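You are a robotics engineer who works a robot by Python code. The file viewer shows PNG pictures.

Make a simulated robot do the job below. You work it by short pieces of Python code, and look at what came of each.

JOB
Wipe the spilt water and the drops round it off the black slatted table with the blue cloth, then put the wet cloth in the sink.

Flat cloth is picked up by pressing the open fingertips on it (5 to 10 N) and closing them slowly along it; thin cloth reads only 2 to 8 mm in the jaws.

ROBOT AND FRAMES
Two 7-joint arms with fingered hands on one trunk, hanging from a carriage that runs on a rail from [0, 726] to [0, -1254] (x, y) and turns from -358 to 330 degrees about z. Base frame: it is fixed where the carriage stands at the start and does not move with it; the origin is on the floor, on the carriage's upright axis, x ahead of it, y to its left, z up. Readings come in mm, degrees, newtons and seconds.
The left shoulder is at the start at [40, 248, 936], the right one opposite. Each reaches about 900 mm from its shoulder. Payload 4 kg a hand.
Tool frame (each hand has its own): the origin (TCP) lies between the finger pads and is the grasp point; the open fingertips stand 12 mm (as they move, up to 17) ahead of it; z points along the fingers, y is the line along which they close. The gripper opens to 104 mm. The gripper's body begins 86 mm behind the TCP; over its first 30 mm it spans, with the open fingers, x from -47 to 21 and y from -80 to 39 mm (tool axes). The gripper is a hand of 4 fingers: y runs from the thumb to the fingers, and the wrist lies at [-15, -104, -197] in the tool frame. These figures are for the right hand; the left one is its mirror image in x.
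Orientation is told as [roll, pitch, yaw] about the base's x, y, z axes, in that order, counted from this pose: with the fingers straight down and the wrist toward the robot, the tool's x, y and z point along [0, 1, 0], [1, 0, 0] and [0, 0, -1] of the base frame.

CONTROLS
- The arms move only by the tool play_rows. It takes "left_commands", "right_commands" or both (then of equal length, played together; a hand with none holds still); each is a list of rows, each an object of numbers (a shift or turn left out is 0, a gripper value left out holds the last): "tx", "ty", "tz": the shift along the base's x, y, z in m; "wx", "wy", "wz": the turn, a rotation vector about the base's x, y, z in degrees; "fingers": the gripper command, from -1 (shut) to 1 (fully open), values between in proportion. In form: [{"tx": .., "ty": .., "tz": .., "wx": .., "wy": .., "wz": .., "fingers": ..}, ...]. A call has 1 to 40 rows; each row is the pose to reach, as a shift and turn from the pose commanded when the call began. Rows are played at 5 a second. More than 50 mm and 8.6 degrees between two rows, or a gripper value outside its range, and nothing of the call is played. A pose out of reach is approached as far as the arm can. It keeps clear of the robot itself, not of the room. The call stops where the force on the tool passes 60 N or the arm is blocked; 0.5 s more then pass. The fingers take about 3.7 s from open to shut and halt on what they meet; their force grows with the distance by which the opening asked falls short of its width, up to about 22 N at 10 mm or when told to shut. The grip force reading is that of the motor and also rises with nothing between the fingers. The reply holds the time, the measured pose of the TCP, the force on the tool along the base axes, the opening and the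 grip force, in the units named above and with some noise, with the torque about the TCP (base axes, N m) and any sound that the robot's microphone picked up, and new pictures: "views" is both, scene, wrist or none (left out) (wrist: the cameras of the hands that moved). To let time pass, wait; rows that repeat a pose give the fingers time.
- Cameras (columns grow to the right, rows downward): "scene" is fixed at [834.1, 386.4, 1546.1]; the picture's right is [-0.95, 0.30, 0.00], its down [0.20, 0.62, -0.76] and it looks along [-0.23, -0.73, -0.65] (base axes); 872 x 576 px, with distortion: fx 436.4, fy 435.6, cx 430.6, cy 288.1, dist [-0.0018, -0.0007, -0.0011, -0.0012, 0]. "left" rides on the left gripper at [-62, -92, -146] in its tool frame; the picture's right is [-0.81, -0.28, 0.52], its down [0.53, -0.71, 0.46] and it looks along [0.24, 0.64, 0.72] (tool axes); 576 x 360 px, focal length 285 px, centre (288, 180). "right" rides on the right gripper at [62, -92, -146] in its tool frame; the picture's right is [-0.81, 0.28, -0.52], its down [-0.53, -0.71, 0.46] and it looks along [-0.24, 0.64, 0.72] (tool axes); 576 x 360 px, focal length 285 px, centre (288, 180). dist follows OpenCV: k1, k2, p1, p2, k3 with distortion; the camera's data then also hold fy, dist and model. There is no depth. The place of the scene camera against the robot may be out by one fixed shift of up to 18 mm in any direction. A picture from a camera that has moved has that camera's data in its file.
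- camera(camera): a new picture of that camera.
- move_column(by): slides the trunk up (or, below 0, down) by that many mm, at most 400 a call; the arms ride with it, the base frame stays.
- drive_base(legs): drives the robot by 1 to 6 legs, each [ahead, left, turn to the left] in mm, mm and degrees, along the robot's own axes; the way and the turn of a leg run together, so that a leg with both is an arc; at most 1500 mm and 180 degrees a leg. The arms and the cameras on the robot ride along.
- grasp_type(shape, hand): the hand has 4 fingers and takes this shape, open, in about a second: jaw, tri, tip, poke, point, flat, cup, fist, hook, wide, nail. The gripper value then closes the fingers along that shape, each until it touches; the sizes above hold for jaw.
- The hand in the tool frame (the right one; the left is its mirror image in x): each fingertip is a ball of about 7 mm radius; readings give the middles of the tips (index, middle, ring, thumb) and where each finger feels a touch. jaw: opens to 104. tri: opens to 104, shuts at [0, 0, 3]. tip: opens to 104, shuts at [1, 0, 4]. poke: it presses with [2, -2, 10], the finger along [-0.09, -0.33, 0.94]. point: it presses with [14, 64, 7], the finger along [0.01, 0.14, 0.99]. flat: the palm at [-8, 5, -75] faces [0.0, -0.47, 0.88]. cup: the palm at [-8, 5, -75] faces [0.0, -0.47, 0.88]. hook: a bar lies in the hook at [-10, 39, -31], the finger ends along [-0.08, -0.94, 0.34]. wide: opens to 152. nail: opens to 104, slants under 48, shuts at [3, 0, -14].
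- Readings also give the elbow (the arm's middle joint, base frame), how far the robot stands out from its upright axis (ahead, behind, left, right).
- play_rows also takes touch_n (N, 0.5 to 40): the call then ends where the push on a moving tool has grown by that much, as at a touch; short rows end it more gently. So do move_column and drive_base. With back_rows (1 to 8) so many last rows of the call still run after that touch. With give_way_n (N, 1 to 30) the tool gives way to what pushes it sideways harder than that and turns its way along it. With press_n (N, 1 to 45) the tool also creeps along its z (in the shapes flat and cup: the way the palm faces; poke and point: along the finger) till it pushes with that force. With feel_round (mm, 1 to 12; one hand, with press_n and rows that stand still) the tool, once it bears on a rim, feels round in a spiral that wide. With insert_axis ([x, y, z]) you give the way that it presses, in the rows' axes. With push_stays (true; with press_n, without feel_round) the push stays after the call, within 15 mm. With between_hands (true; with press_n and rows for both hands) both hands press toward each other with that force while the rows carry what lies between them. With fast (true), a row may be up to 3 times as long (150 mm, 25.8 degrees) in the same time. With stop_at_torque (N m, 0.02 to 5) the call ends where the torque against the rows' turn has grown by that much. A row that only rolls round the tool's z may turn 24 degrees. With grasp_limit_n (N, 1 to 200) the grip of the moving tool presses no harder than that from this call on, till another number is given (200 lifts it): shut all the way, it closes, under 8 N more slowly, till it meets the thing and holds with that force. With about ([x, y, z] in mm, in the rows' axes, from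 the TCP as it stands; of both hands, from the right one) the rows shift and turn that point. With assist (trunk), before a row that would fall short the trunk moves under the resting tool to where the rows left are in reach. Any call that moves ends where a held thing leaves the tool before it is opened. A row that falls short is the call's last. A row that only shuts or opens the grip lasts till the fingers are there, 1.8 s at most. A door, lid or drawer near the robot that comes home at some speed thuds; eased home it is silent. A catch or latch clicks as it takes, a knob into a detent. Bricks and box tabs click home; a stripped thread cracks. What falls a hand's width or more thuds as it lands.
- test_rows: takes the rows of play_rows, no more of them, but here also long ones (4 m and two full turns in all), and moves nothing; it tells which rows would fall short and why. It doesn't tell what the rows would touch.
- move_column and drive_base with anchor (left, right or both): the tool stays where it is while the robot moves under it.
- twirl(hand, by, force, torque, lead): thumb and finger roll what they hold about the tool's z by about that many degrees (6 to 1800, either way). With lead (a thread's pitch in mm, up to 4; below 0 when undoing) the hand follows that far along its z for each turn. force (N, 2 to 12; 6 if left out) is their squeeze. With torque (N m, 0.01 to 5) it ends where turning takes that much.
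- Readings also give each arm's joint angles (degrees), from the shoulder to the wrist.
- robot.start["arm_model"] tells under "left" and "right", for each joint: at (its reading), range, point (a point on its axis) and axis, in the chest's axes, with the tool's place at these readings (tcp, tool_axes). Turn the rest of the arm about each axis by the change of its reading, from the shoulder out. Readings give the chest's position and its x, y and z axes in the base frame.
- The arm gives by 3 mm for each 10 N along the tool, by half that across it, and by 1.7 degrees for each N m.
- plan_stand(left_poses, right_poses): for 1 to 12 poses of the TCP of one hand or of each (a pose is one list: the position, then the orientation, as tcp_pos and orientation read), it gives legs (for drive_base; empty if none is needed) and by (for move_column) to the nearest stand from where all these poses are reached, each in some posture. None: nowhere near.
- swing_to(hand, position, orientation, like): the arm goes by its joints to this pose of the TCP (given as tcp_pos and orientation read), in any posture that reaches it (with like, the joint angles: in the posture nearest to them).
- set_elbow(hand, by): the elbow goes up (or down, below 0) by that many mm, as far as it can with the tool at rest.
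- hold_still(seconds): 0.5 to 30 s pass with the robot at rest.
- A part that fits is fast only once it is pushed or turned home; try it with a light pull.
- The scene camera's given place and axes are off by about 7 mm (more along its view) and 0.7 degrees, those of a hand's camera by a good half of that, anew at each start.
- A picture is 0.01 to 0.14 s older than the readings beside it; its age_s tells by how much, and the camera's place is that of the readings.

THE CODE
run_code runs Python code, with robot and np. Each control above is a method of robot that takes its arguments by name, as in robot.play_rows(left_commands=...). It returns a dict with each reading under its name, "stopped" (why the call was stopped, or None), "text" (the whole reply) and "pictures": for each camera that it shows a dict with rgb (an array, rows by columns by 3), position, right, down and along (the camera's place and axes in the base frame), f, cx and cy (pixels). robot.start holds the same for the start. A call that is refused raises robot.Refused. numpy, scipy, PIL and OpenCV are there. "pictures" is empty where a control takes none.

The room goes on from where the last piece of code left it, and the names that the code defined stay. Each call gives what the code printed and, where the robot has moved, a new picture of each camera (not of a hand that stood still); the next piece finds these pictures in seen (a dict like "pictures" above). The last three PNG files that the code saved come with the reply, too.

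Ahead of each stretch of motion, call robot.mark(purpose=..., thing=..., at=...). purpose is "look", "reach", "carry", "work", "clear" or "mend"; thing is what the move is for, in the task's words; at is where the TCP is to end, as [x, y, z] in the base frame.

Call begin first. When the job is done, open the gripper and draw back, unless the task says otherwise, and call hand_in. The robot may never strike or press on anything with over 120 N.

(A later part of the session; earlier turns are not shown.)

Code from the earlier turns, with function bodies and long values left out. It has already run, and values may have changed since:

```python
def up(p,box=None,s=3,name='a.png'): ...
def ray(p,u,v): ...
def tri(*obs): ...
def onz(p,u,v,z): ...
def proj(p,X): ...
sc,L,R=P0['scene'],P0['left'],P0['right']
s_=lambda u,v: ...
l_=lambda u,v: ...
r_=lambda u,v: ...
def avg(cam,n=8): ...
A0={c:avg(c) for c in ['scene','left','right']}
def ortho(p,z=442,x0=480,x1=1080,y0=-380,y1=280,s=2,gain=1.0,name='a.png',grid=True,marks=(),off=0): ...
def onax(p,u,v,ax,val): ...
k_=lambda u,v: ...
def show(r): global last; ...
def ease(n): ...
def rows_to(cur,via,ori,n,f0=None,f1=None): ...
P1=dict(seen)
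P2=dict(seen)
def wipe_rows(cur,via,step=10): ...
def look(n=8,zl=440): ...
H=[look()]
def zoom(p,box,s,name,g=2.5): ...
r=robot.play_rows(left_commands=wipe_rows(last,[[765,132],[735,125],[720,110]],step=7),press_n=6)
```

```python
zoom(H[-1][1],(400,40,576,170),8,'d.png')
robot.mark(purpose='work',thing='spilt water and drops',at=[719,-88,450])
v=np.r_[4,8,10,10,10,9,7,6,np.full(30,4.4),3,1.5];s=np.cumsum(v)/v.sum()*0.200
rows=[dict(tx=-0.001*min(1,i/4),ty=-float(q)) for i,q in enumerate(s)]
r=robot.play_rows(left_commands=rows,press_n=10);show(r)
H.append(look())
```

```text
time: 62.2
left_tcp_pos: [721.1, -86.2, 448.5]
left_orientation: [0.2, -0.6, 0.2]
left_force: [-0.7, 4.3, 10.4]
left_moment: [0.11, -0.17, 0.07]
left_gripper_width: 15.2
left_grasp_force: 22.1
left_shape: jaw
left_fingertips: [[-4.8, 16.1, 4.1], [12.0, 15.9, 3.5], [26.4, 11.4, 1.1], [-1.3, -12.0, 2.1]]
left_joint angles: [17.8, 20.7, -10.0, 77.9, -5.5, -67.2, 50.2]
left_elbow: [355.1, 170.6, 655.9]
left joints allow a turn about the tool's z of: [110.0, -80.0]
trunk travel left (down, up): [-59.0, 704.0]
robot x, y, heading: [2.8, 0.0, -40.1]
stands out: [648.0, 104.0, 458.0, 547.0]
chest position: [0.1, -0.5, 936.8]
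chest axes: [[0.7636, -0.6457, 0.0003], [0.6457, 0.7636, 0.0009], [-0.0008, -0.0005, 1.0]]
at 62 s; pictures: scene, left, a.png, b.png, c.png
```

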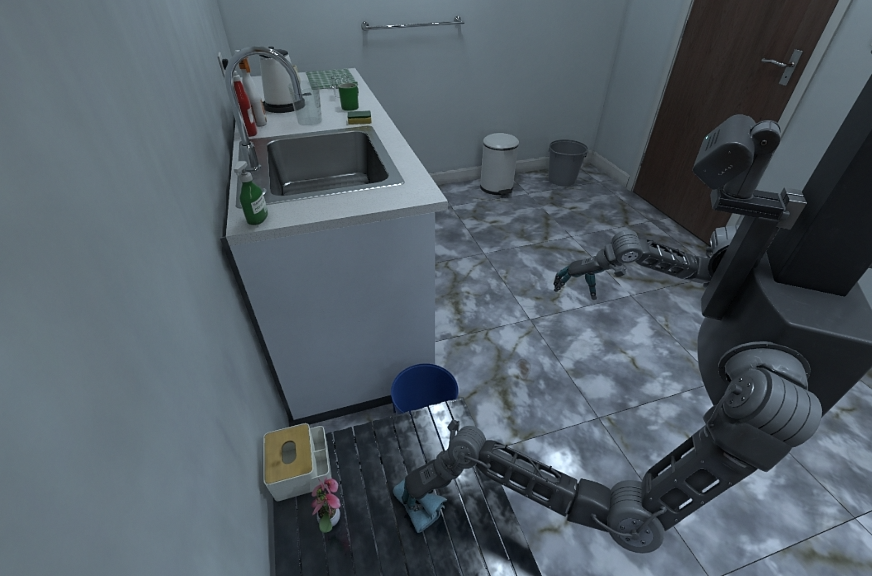

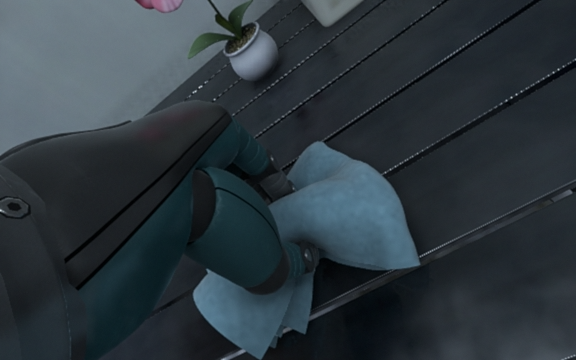

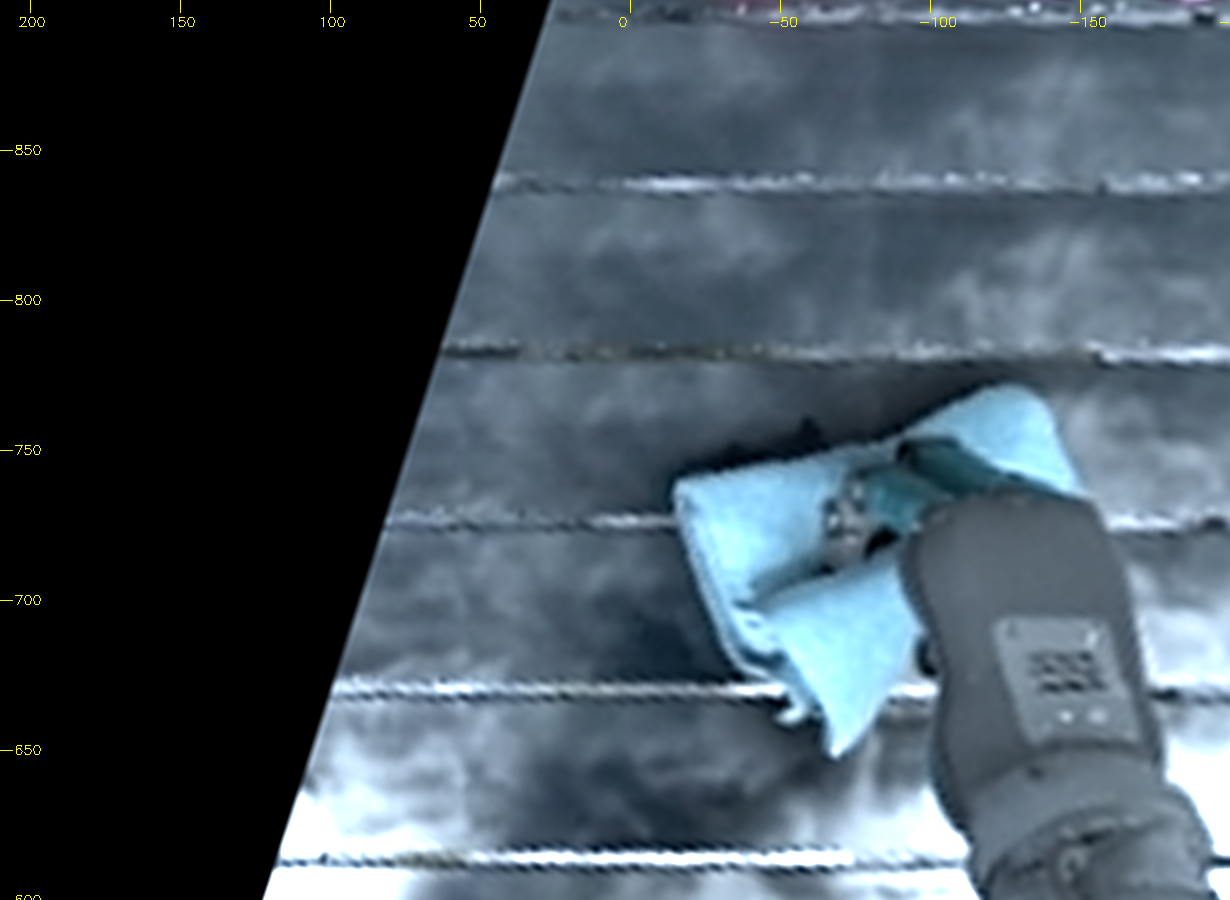

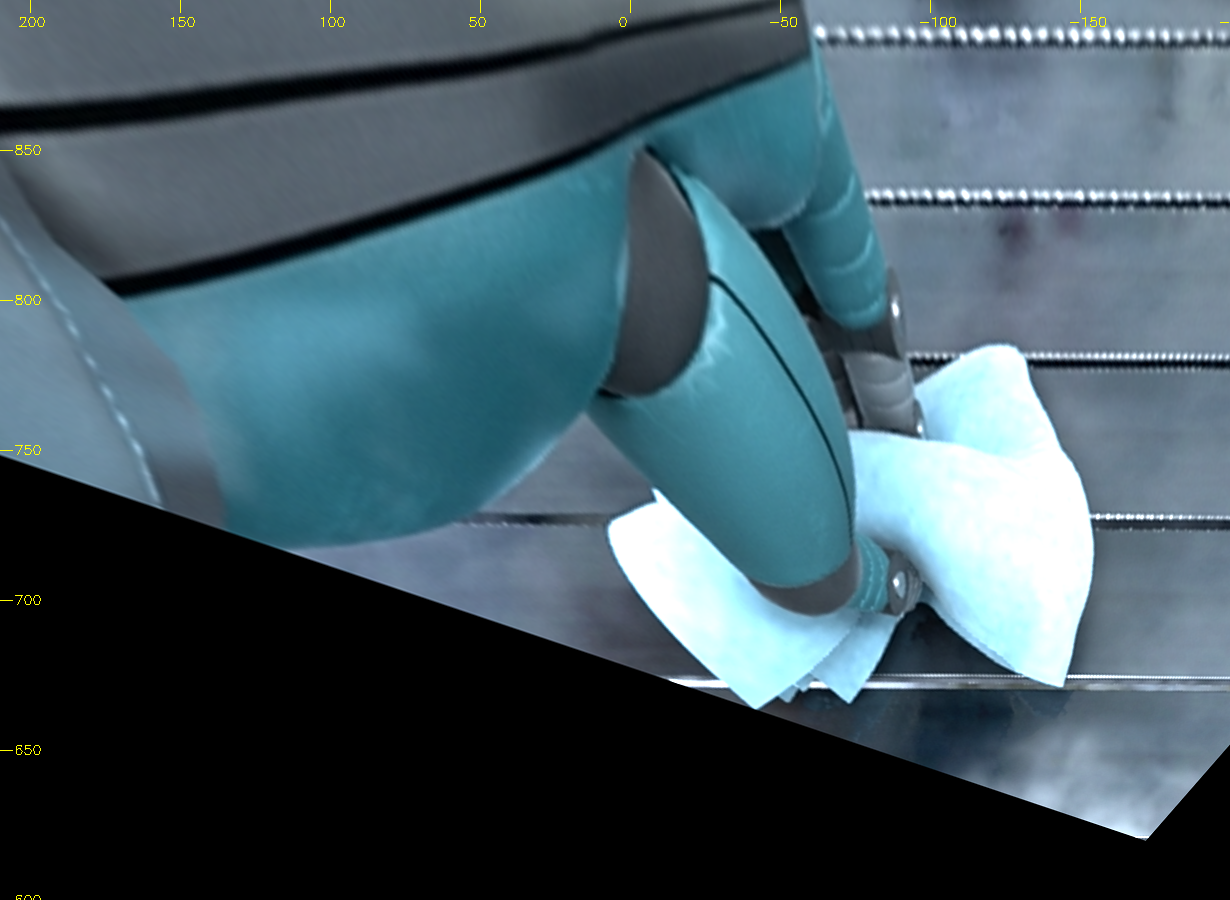

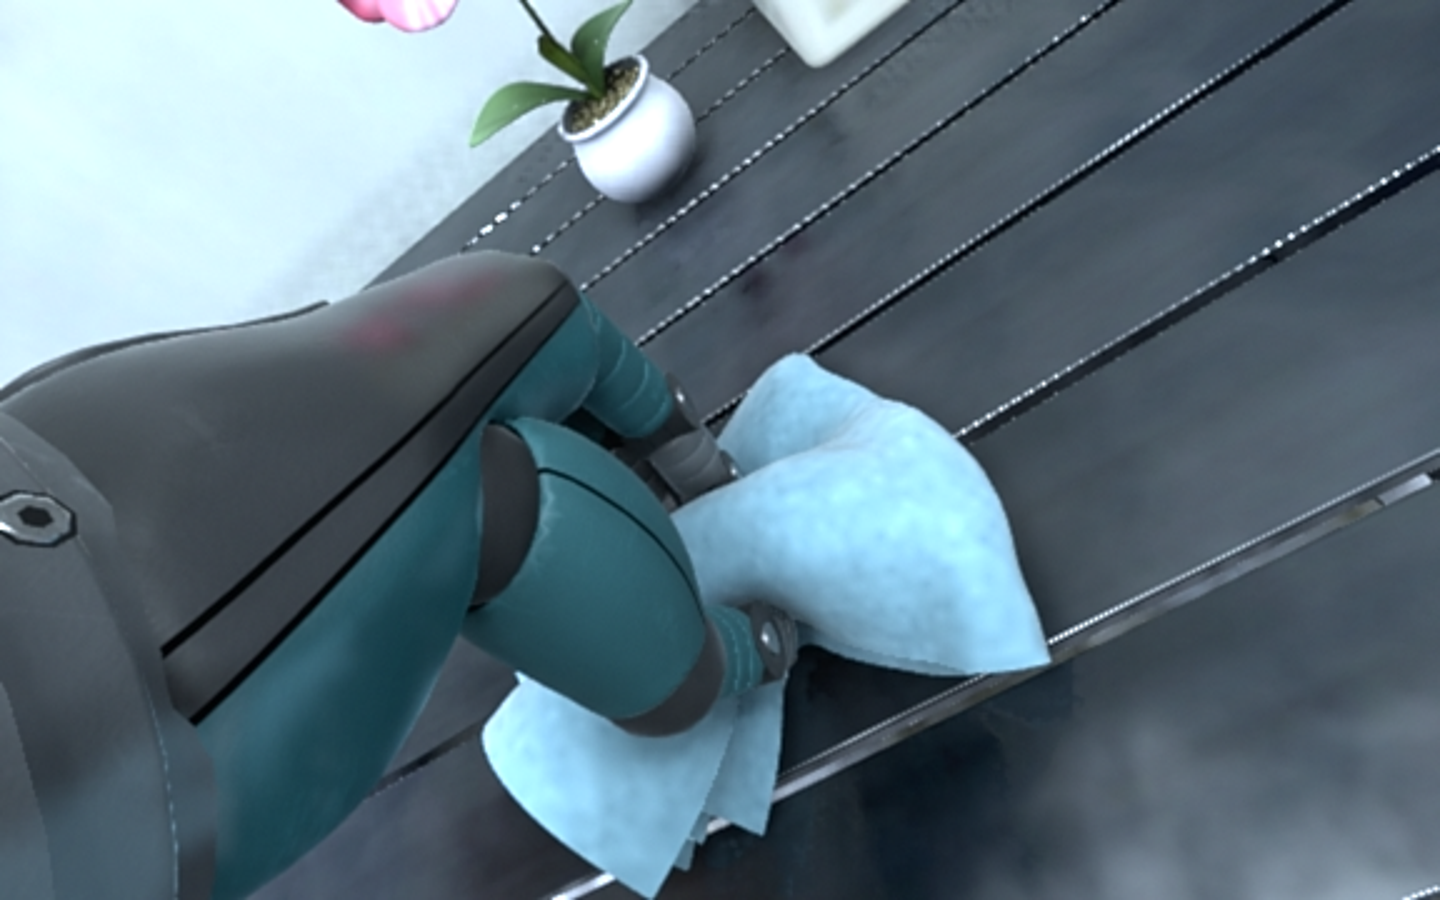

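View /workdir/runs/start0/d.png

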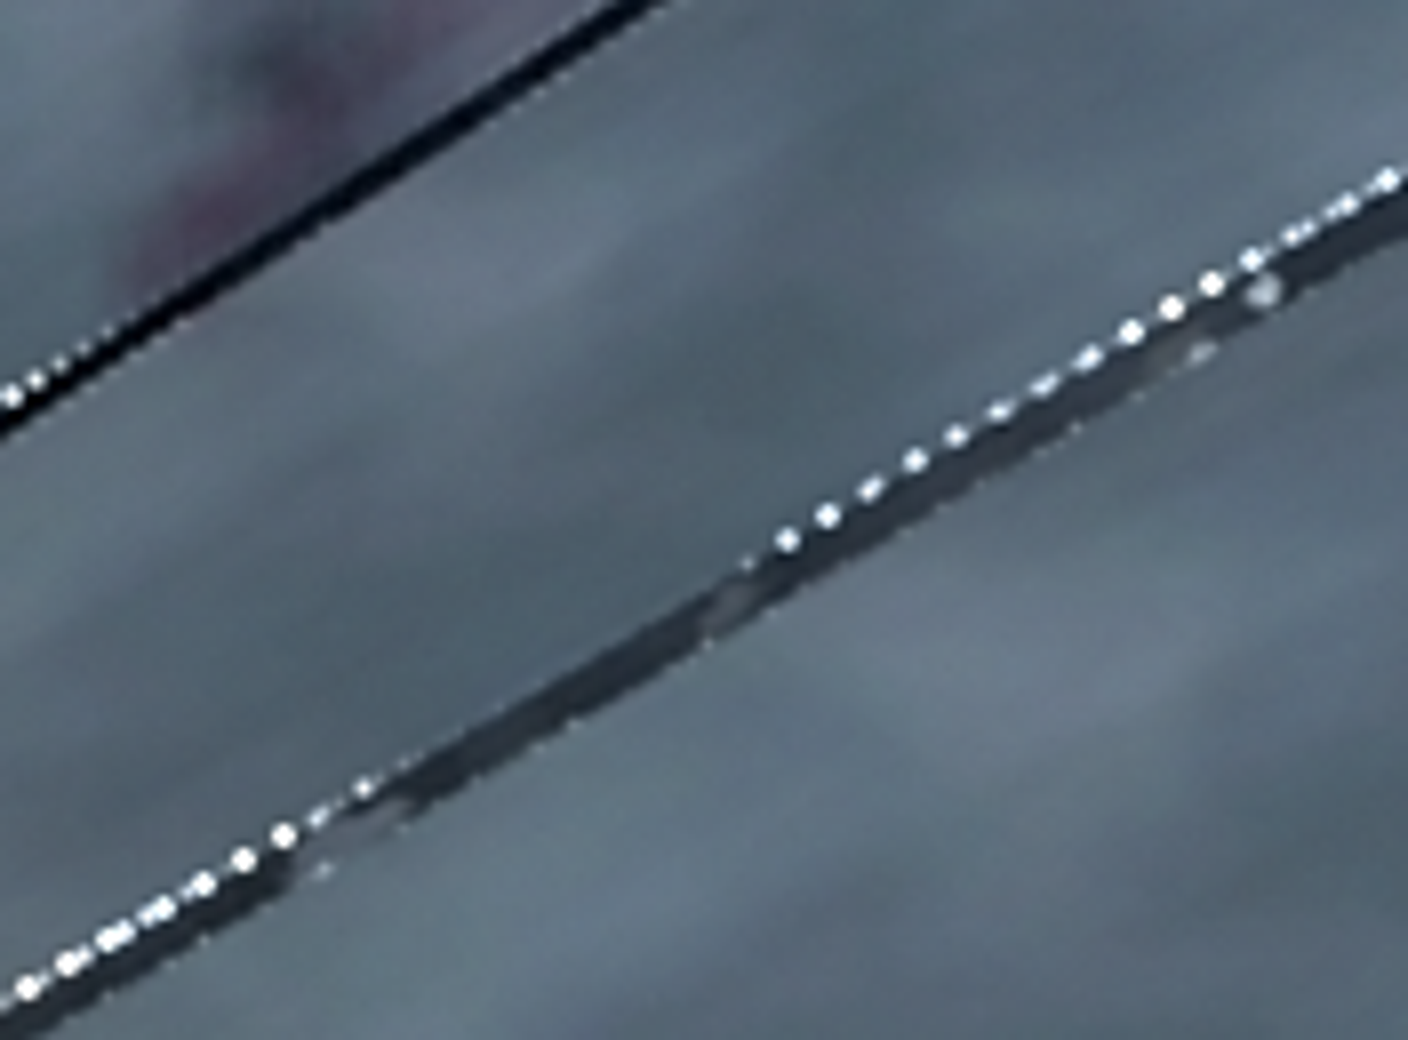

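```python
zoom(H[-1][1],(100,260,260,360),8,'a.png')
def vline(obs):
    A=np.zeros((2,2));b=np.zeros(2)
    for o_ in obs:
        o,d=ray(*o_);d=d[:2]/np.linalg.norm(d[:2]);M=np.eye(2)-np.outer(d,d);A+=M;b+=M@o[:2]
    return np.linalg.solve(A,b).round(1)
print('cabinet corner',vline([(sc,435,300),(R,400,323),(P1['right'],250,80),(P1['left'],450,75)]))
print('plinth',onz(P1['left'],307,137,0),onz(P1['left'],459,159,0),onz(P1['right'],196,158,0),onz(P2['left'],497,43,0))
for z in (890,905,920):
    a=onz(*k_(600,522),z);b=onz(*k_(650,793),z)
    print(z,'far rim',a,'near rim',b,'bottom edge',onax(*k_(600,745),1,a[1]+15))
    base=onz(*k_(258,690),z);print('  tap base',base,'spout',onax(*k_(497,355),1,base[1]),'top',onax(*k_(300,85),1,base[1]))
    print('  corner',onz(*k_(1238,857),z))
zoom(A0['scene'],(220,30,420,220),7,'b.png',1.5)
```

```text
cabinet corner [ 480.  -688.3]
plinth [1089.3 -702.6    0. ] [ 488.5 -696.1    0. ] [ 508.4 -690.6    0. ] [1060.8 -699.8    0. ]
890 far rim [  731.9 -1394.8   890. ] near rim [ 756.  -920.1  890. ] bottom edge [  763.  -1379.8   709. ]
  tap base [  993.3 -1153.3   890. ] spout [  793.3 -1153.3  1094.1] top [  876.8 -1153.3  1256.1]
  corner [ 425.8 -729.   890. ]
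905 far rim [  734.2 -1354.    905. ] near rim [ 757.8 -890.3  905. ] bottom edge [  764.6 -1339.    728.4]
  tap base [  989.7 -1118.1   905. ] spout [  794.2 -1118.1  1104.4] top [  875.9 -1118.1  1262.7]
  corner [ 435.2 -703.5  905. ]
920 far rim [  736.5 -1313.3   920. ] near rim [ 759.6 -860.4  920. ] bottom edge [  766.3 -1298.3   747.6]
  tap base [  986.  -1082.9   920. ] spout [  795.1 -1082.9  1114.8] top [  874.9 -1082.9  1269.3]
  corner [ 444.5 -678.   920. ]
at 62 s; pictures: a.png, b.png
```

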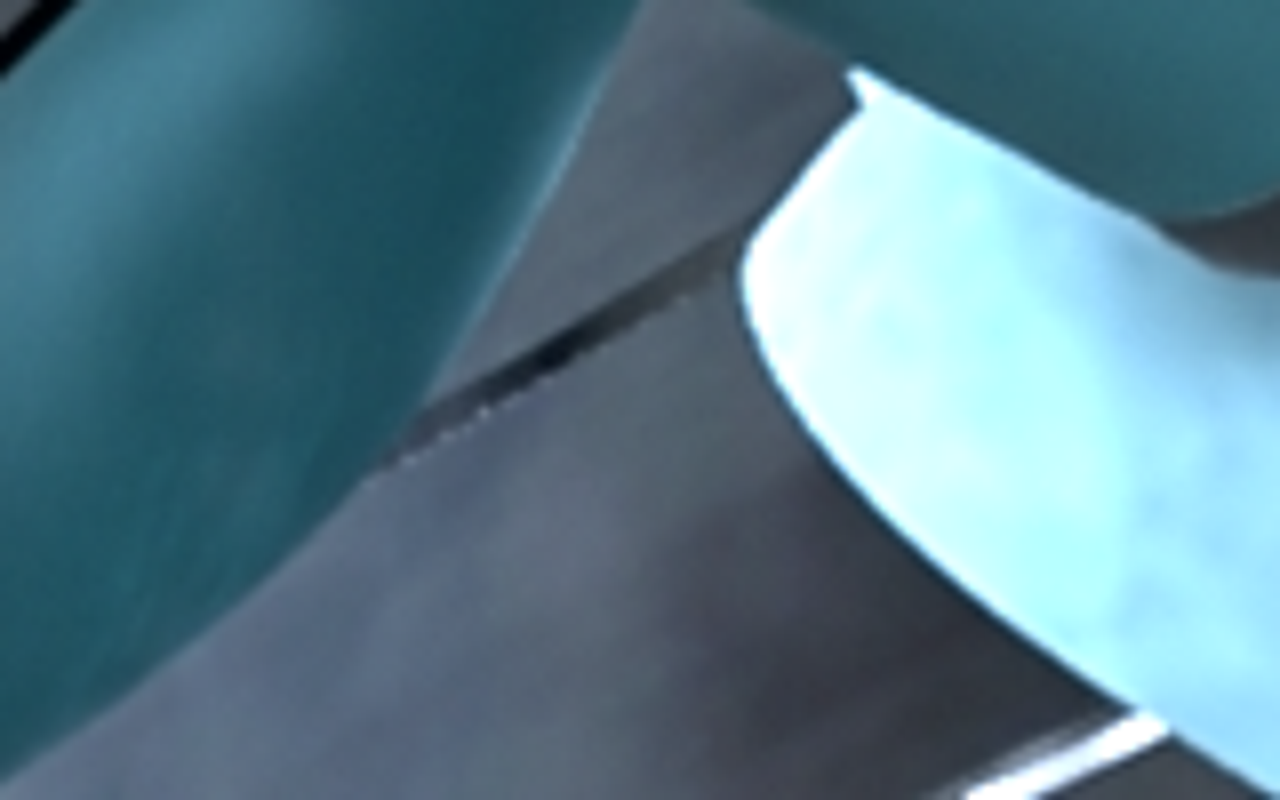

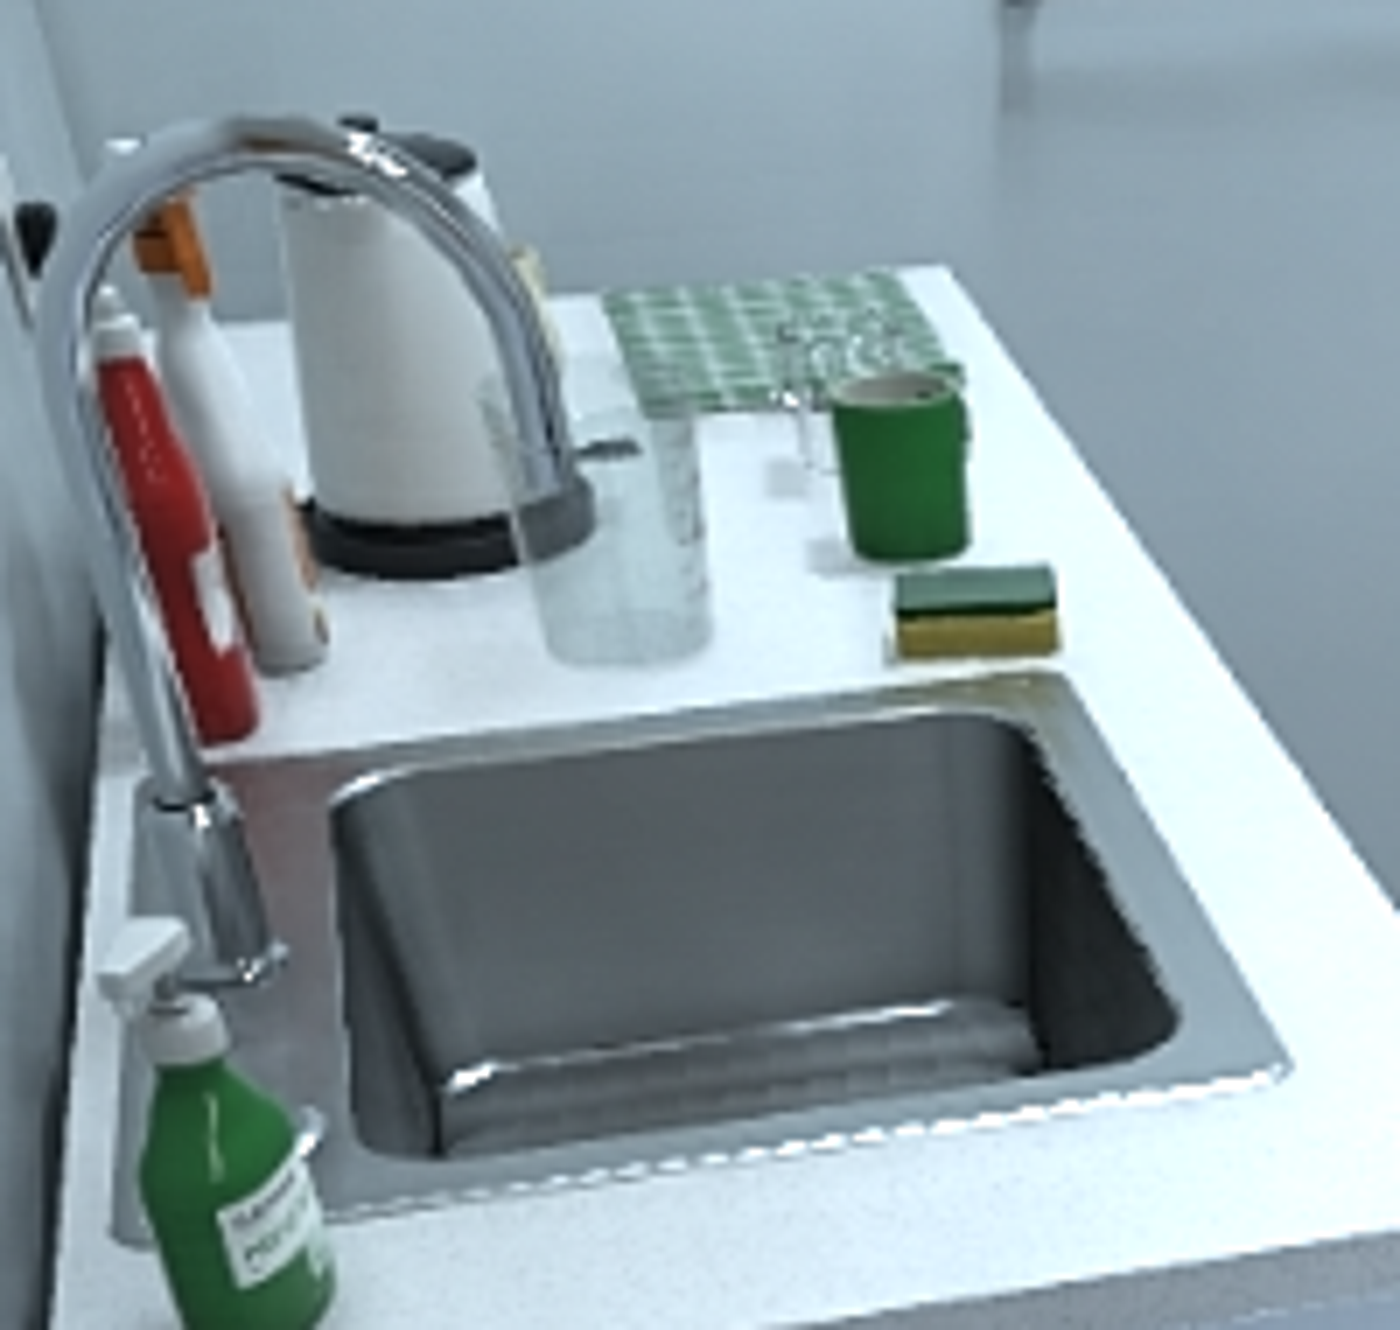

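```python
robot.mark(purpose='carry',thing='wet cloth',at=[725,-75,700])
rows=rows_to(last,[[725,-75,700]],[0,0,0],11)
t=robot.test_rows(left_commands=rows)['text'];print(t)
if 'every row is in reach' in t:
    r=robot.play_rows(left_commands=rows);show(r)
    H.append(look(10))
```

```text
every row is in reach
left fingertips at the last pose, as now bent (base frame): [[737.0, -81.0, 690.0], [737.0, -64.0, 691.0], [732.0, -49.0, 693.0], [709.0, -78.0, 693.0]]
time: 64.8
left_tcp_pos: [721.0, -77.4, 694.3]
left_orientation: [-0.2, 0.7, 0.0]
left_force: [0.5, 0.4, 0.2]
left_moment: [0.0, -0.01, 0.0]
left_gripper_width: 14.6
left_grasp_force: 21.7
left_shape: jaw
left_fingertips: [[-4.8, 16.1, 4.1], [12.0, 15.7, 3.7], [26.4, 11.4, 1.1], [-1.3, -12.0, 2.1]]
left_joint angles: [31.2, 26.0, -4.5, 99.2, 3.8, -100.6, 38.8]
left_elbow: [418.2, 158.5, 702.5]
left joints allow a turn about the tool's z of: [160.0, -120.0]
trunk travel left (down, up): [-59.0, 704.0]
robot x, y, heading: [2.8, 0.0, -40.1]
stands out: [643.0, 105.0, 465.0, 549.0]
chest position: [0.9, 1.6, 936.7]
chest axes: [[0.7636, -0.6457, 0.0], [0.6457, 0.7636, 0.0], [0.0, 0.0, 1.0]]
at 65 s; pictures: scene, left, a.png, b.png, c.png
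```

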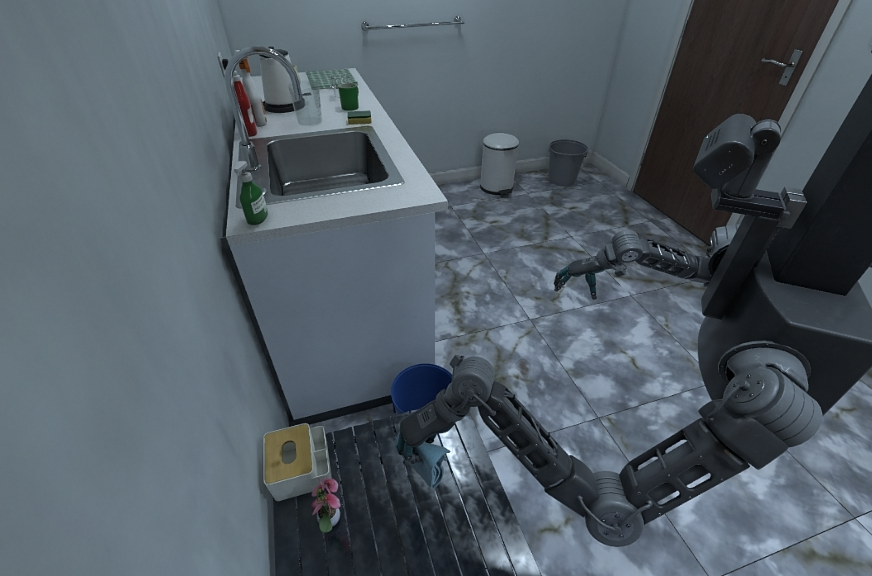

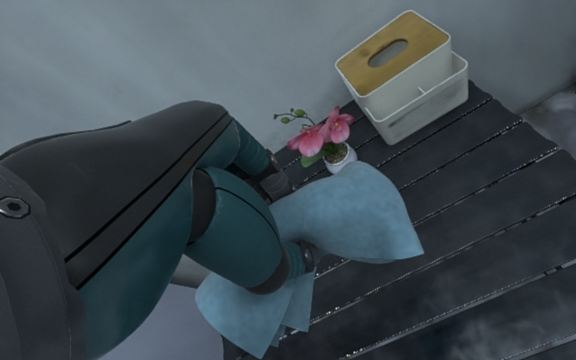

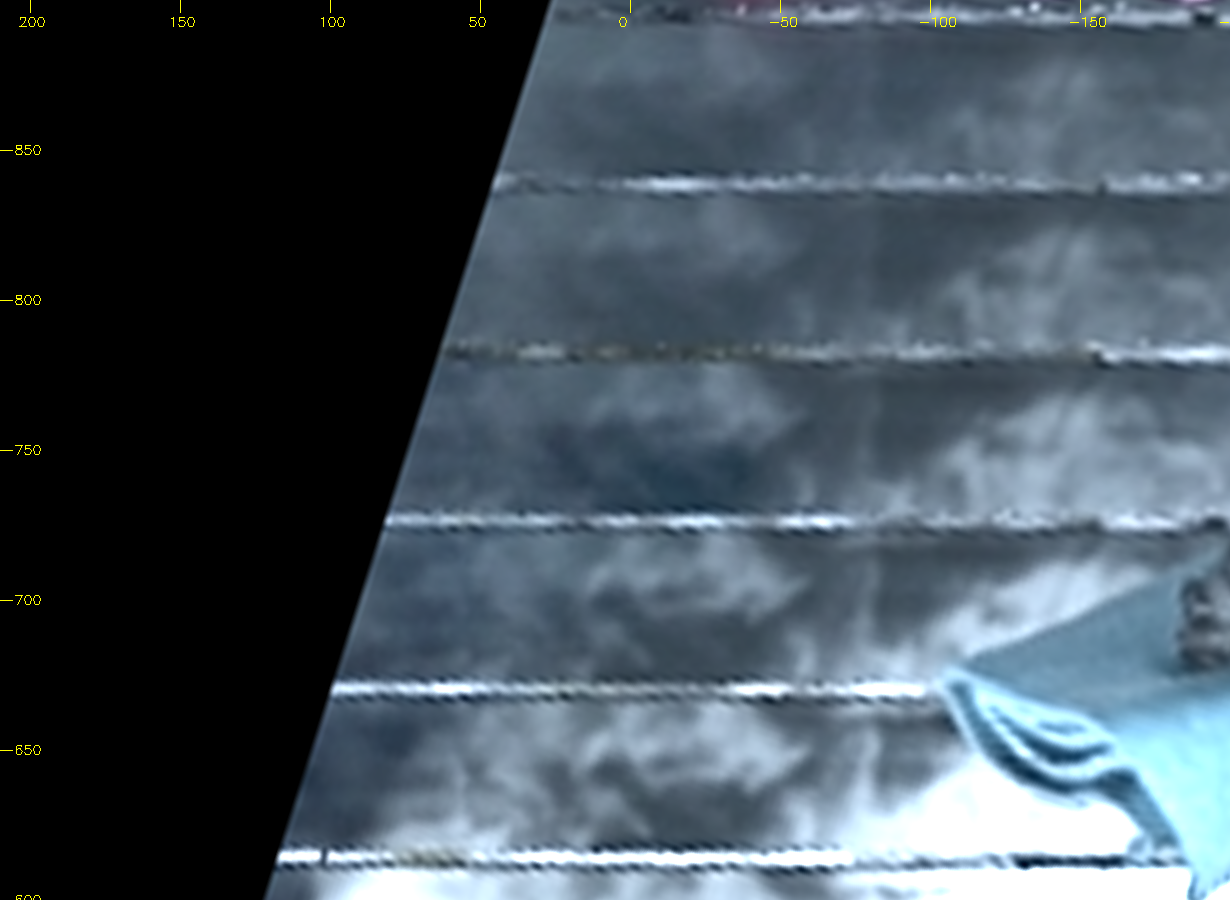

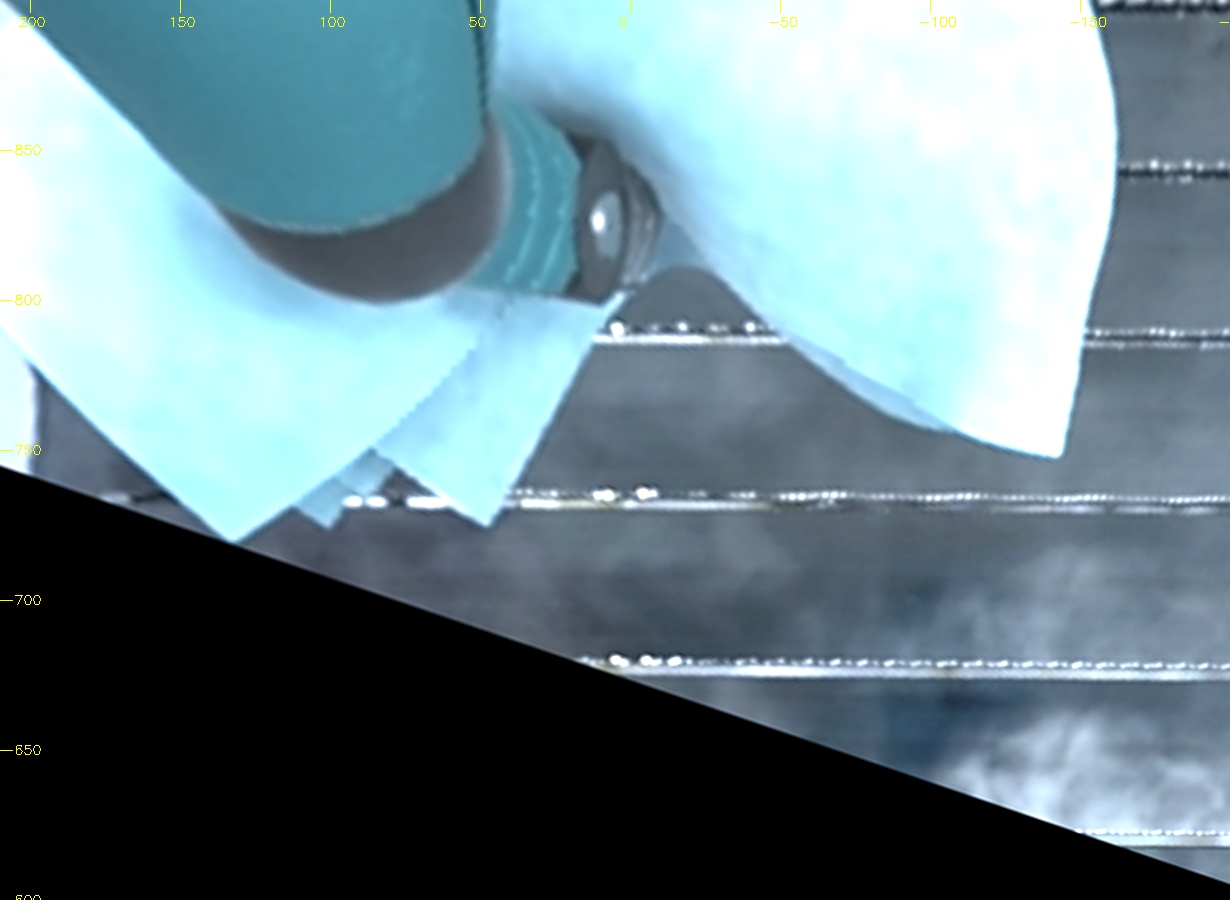

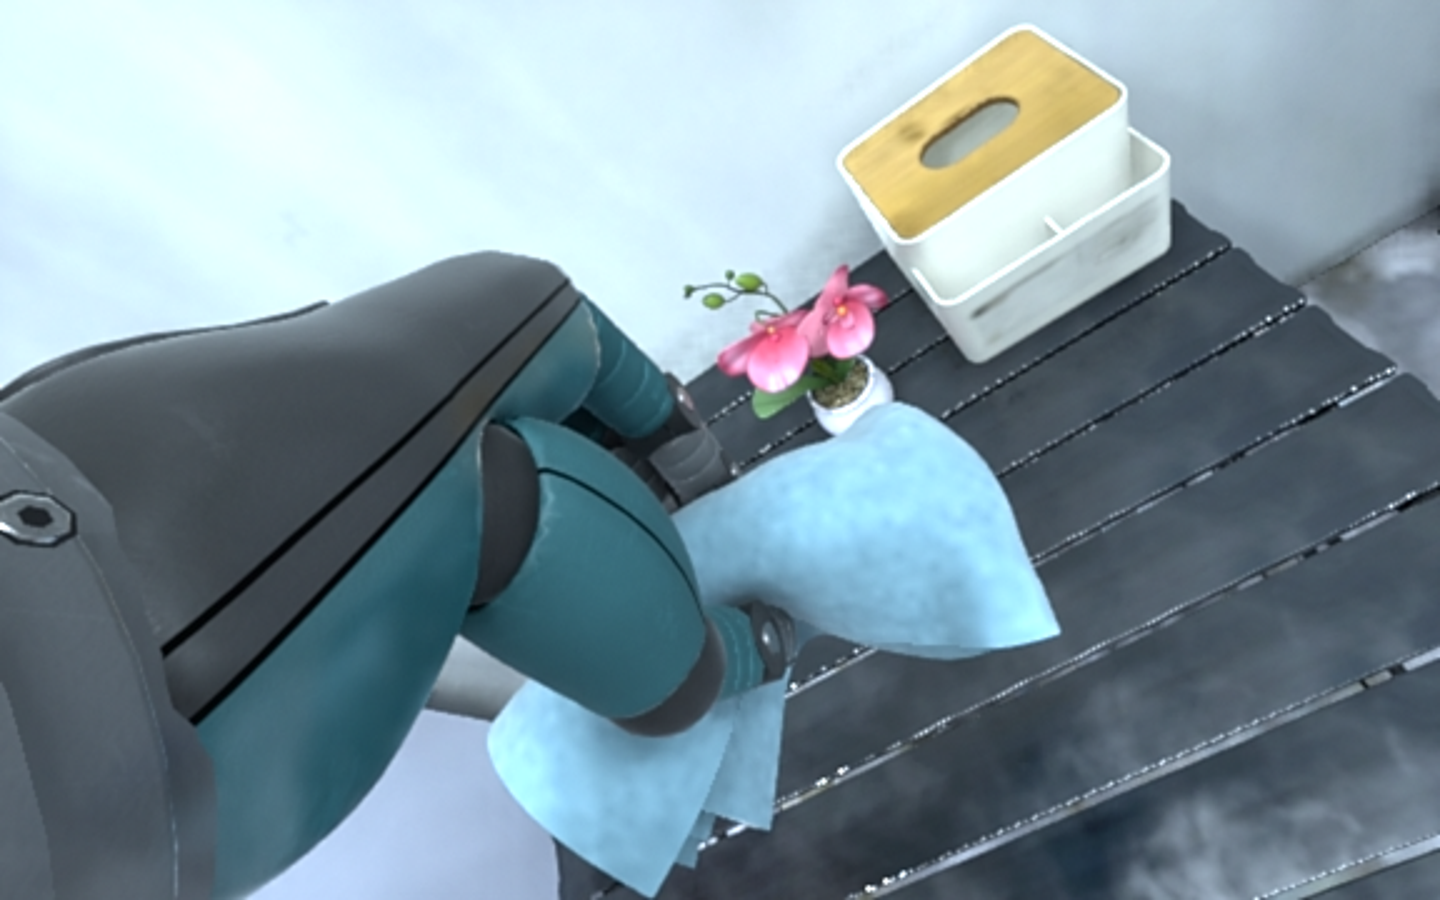

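```python
zoom(H[-1][1],(280,230,470,360),7,'d.png',2.2)
robot.mark(purpose='carry',thing='wet cloth',at=[721,-77,1094])
r=robot.move_column(by=400);show(r)
H.append(look(12))
```

```text
time: 70.3
left_tcp_pos: [720.6, -76.9, 1094.0]
left_orientation: [-0.2, 0.7, 0.0]
left_force: [0.5, -1.2, 0.5]
left_moment: [0.01, -0.01, -0.05]
left_gripper_width: 14.6
left_grasp_force: 21.9
left_shape: jaw
left_fingertips: [[-4.8, 16.1, 4.1], [12.0, 15.7, 3.7], [26.4, 11.4, 1.1], [-1.3, -12.0, 2.1]]
left_joint angles: [31.1, 26.5, -4.9, 99.3, 4.3, -100.5, 39.3]
left_elbow: [417.9, 159.7, 1103.2]
trunk travel left (down, up): [-459.0, 304.0]
robot x, y, heading: [2.8, 0.0, -40.1]
stands out: [643.0, 105.0, 465.0, 549.0]
chest position: [-0.3, -0.6, 1336.5]
chest axes: [[0.7636, -0.6457, 0.0], [0.6457, 0.7636, 0.0], [0.0, 0.0001, 1.0]]
at 70 s; pictures: scene, right, left, a.png, b.png, c.png
```

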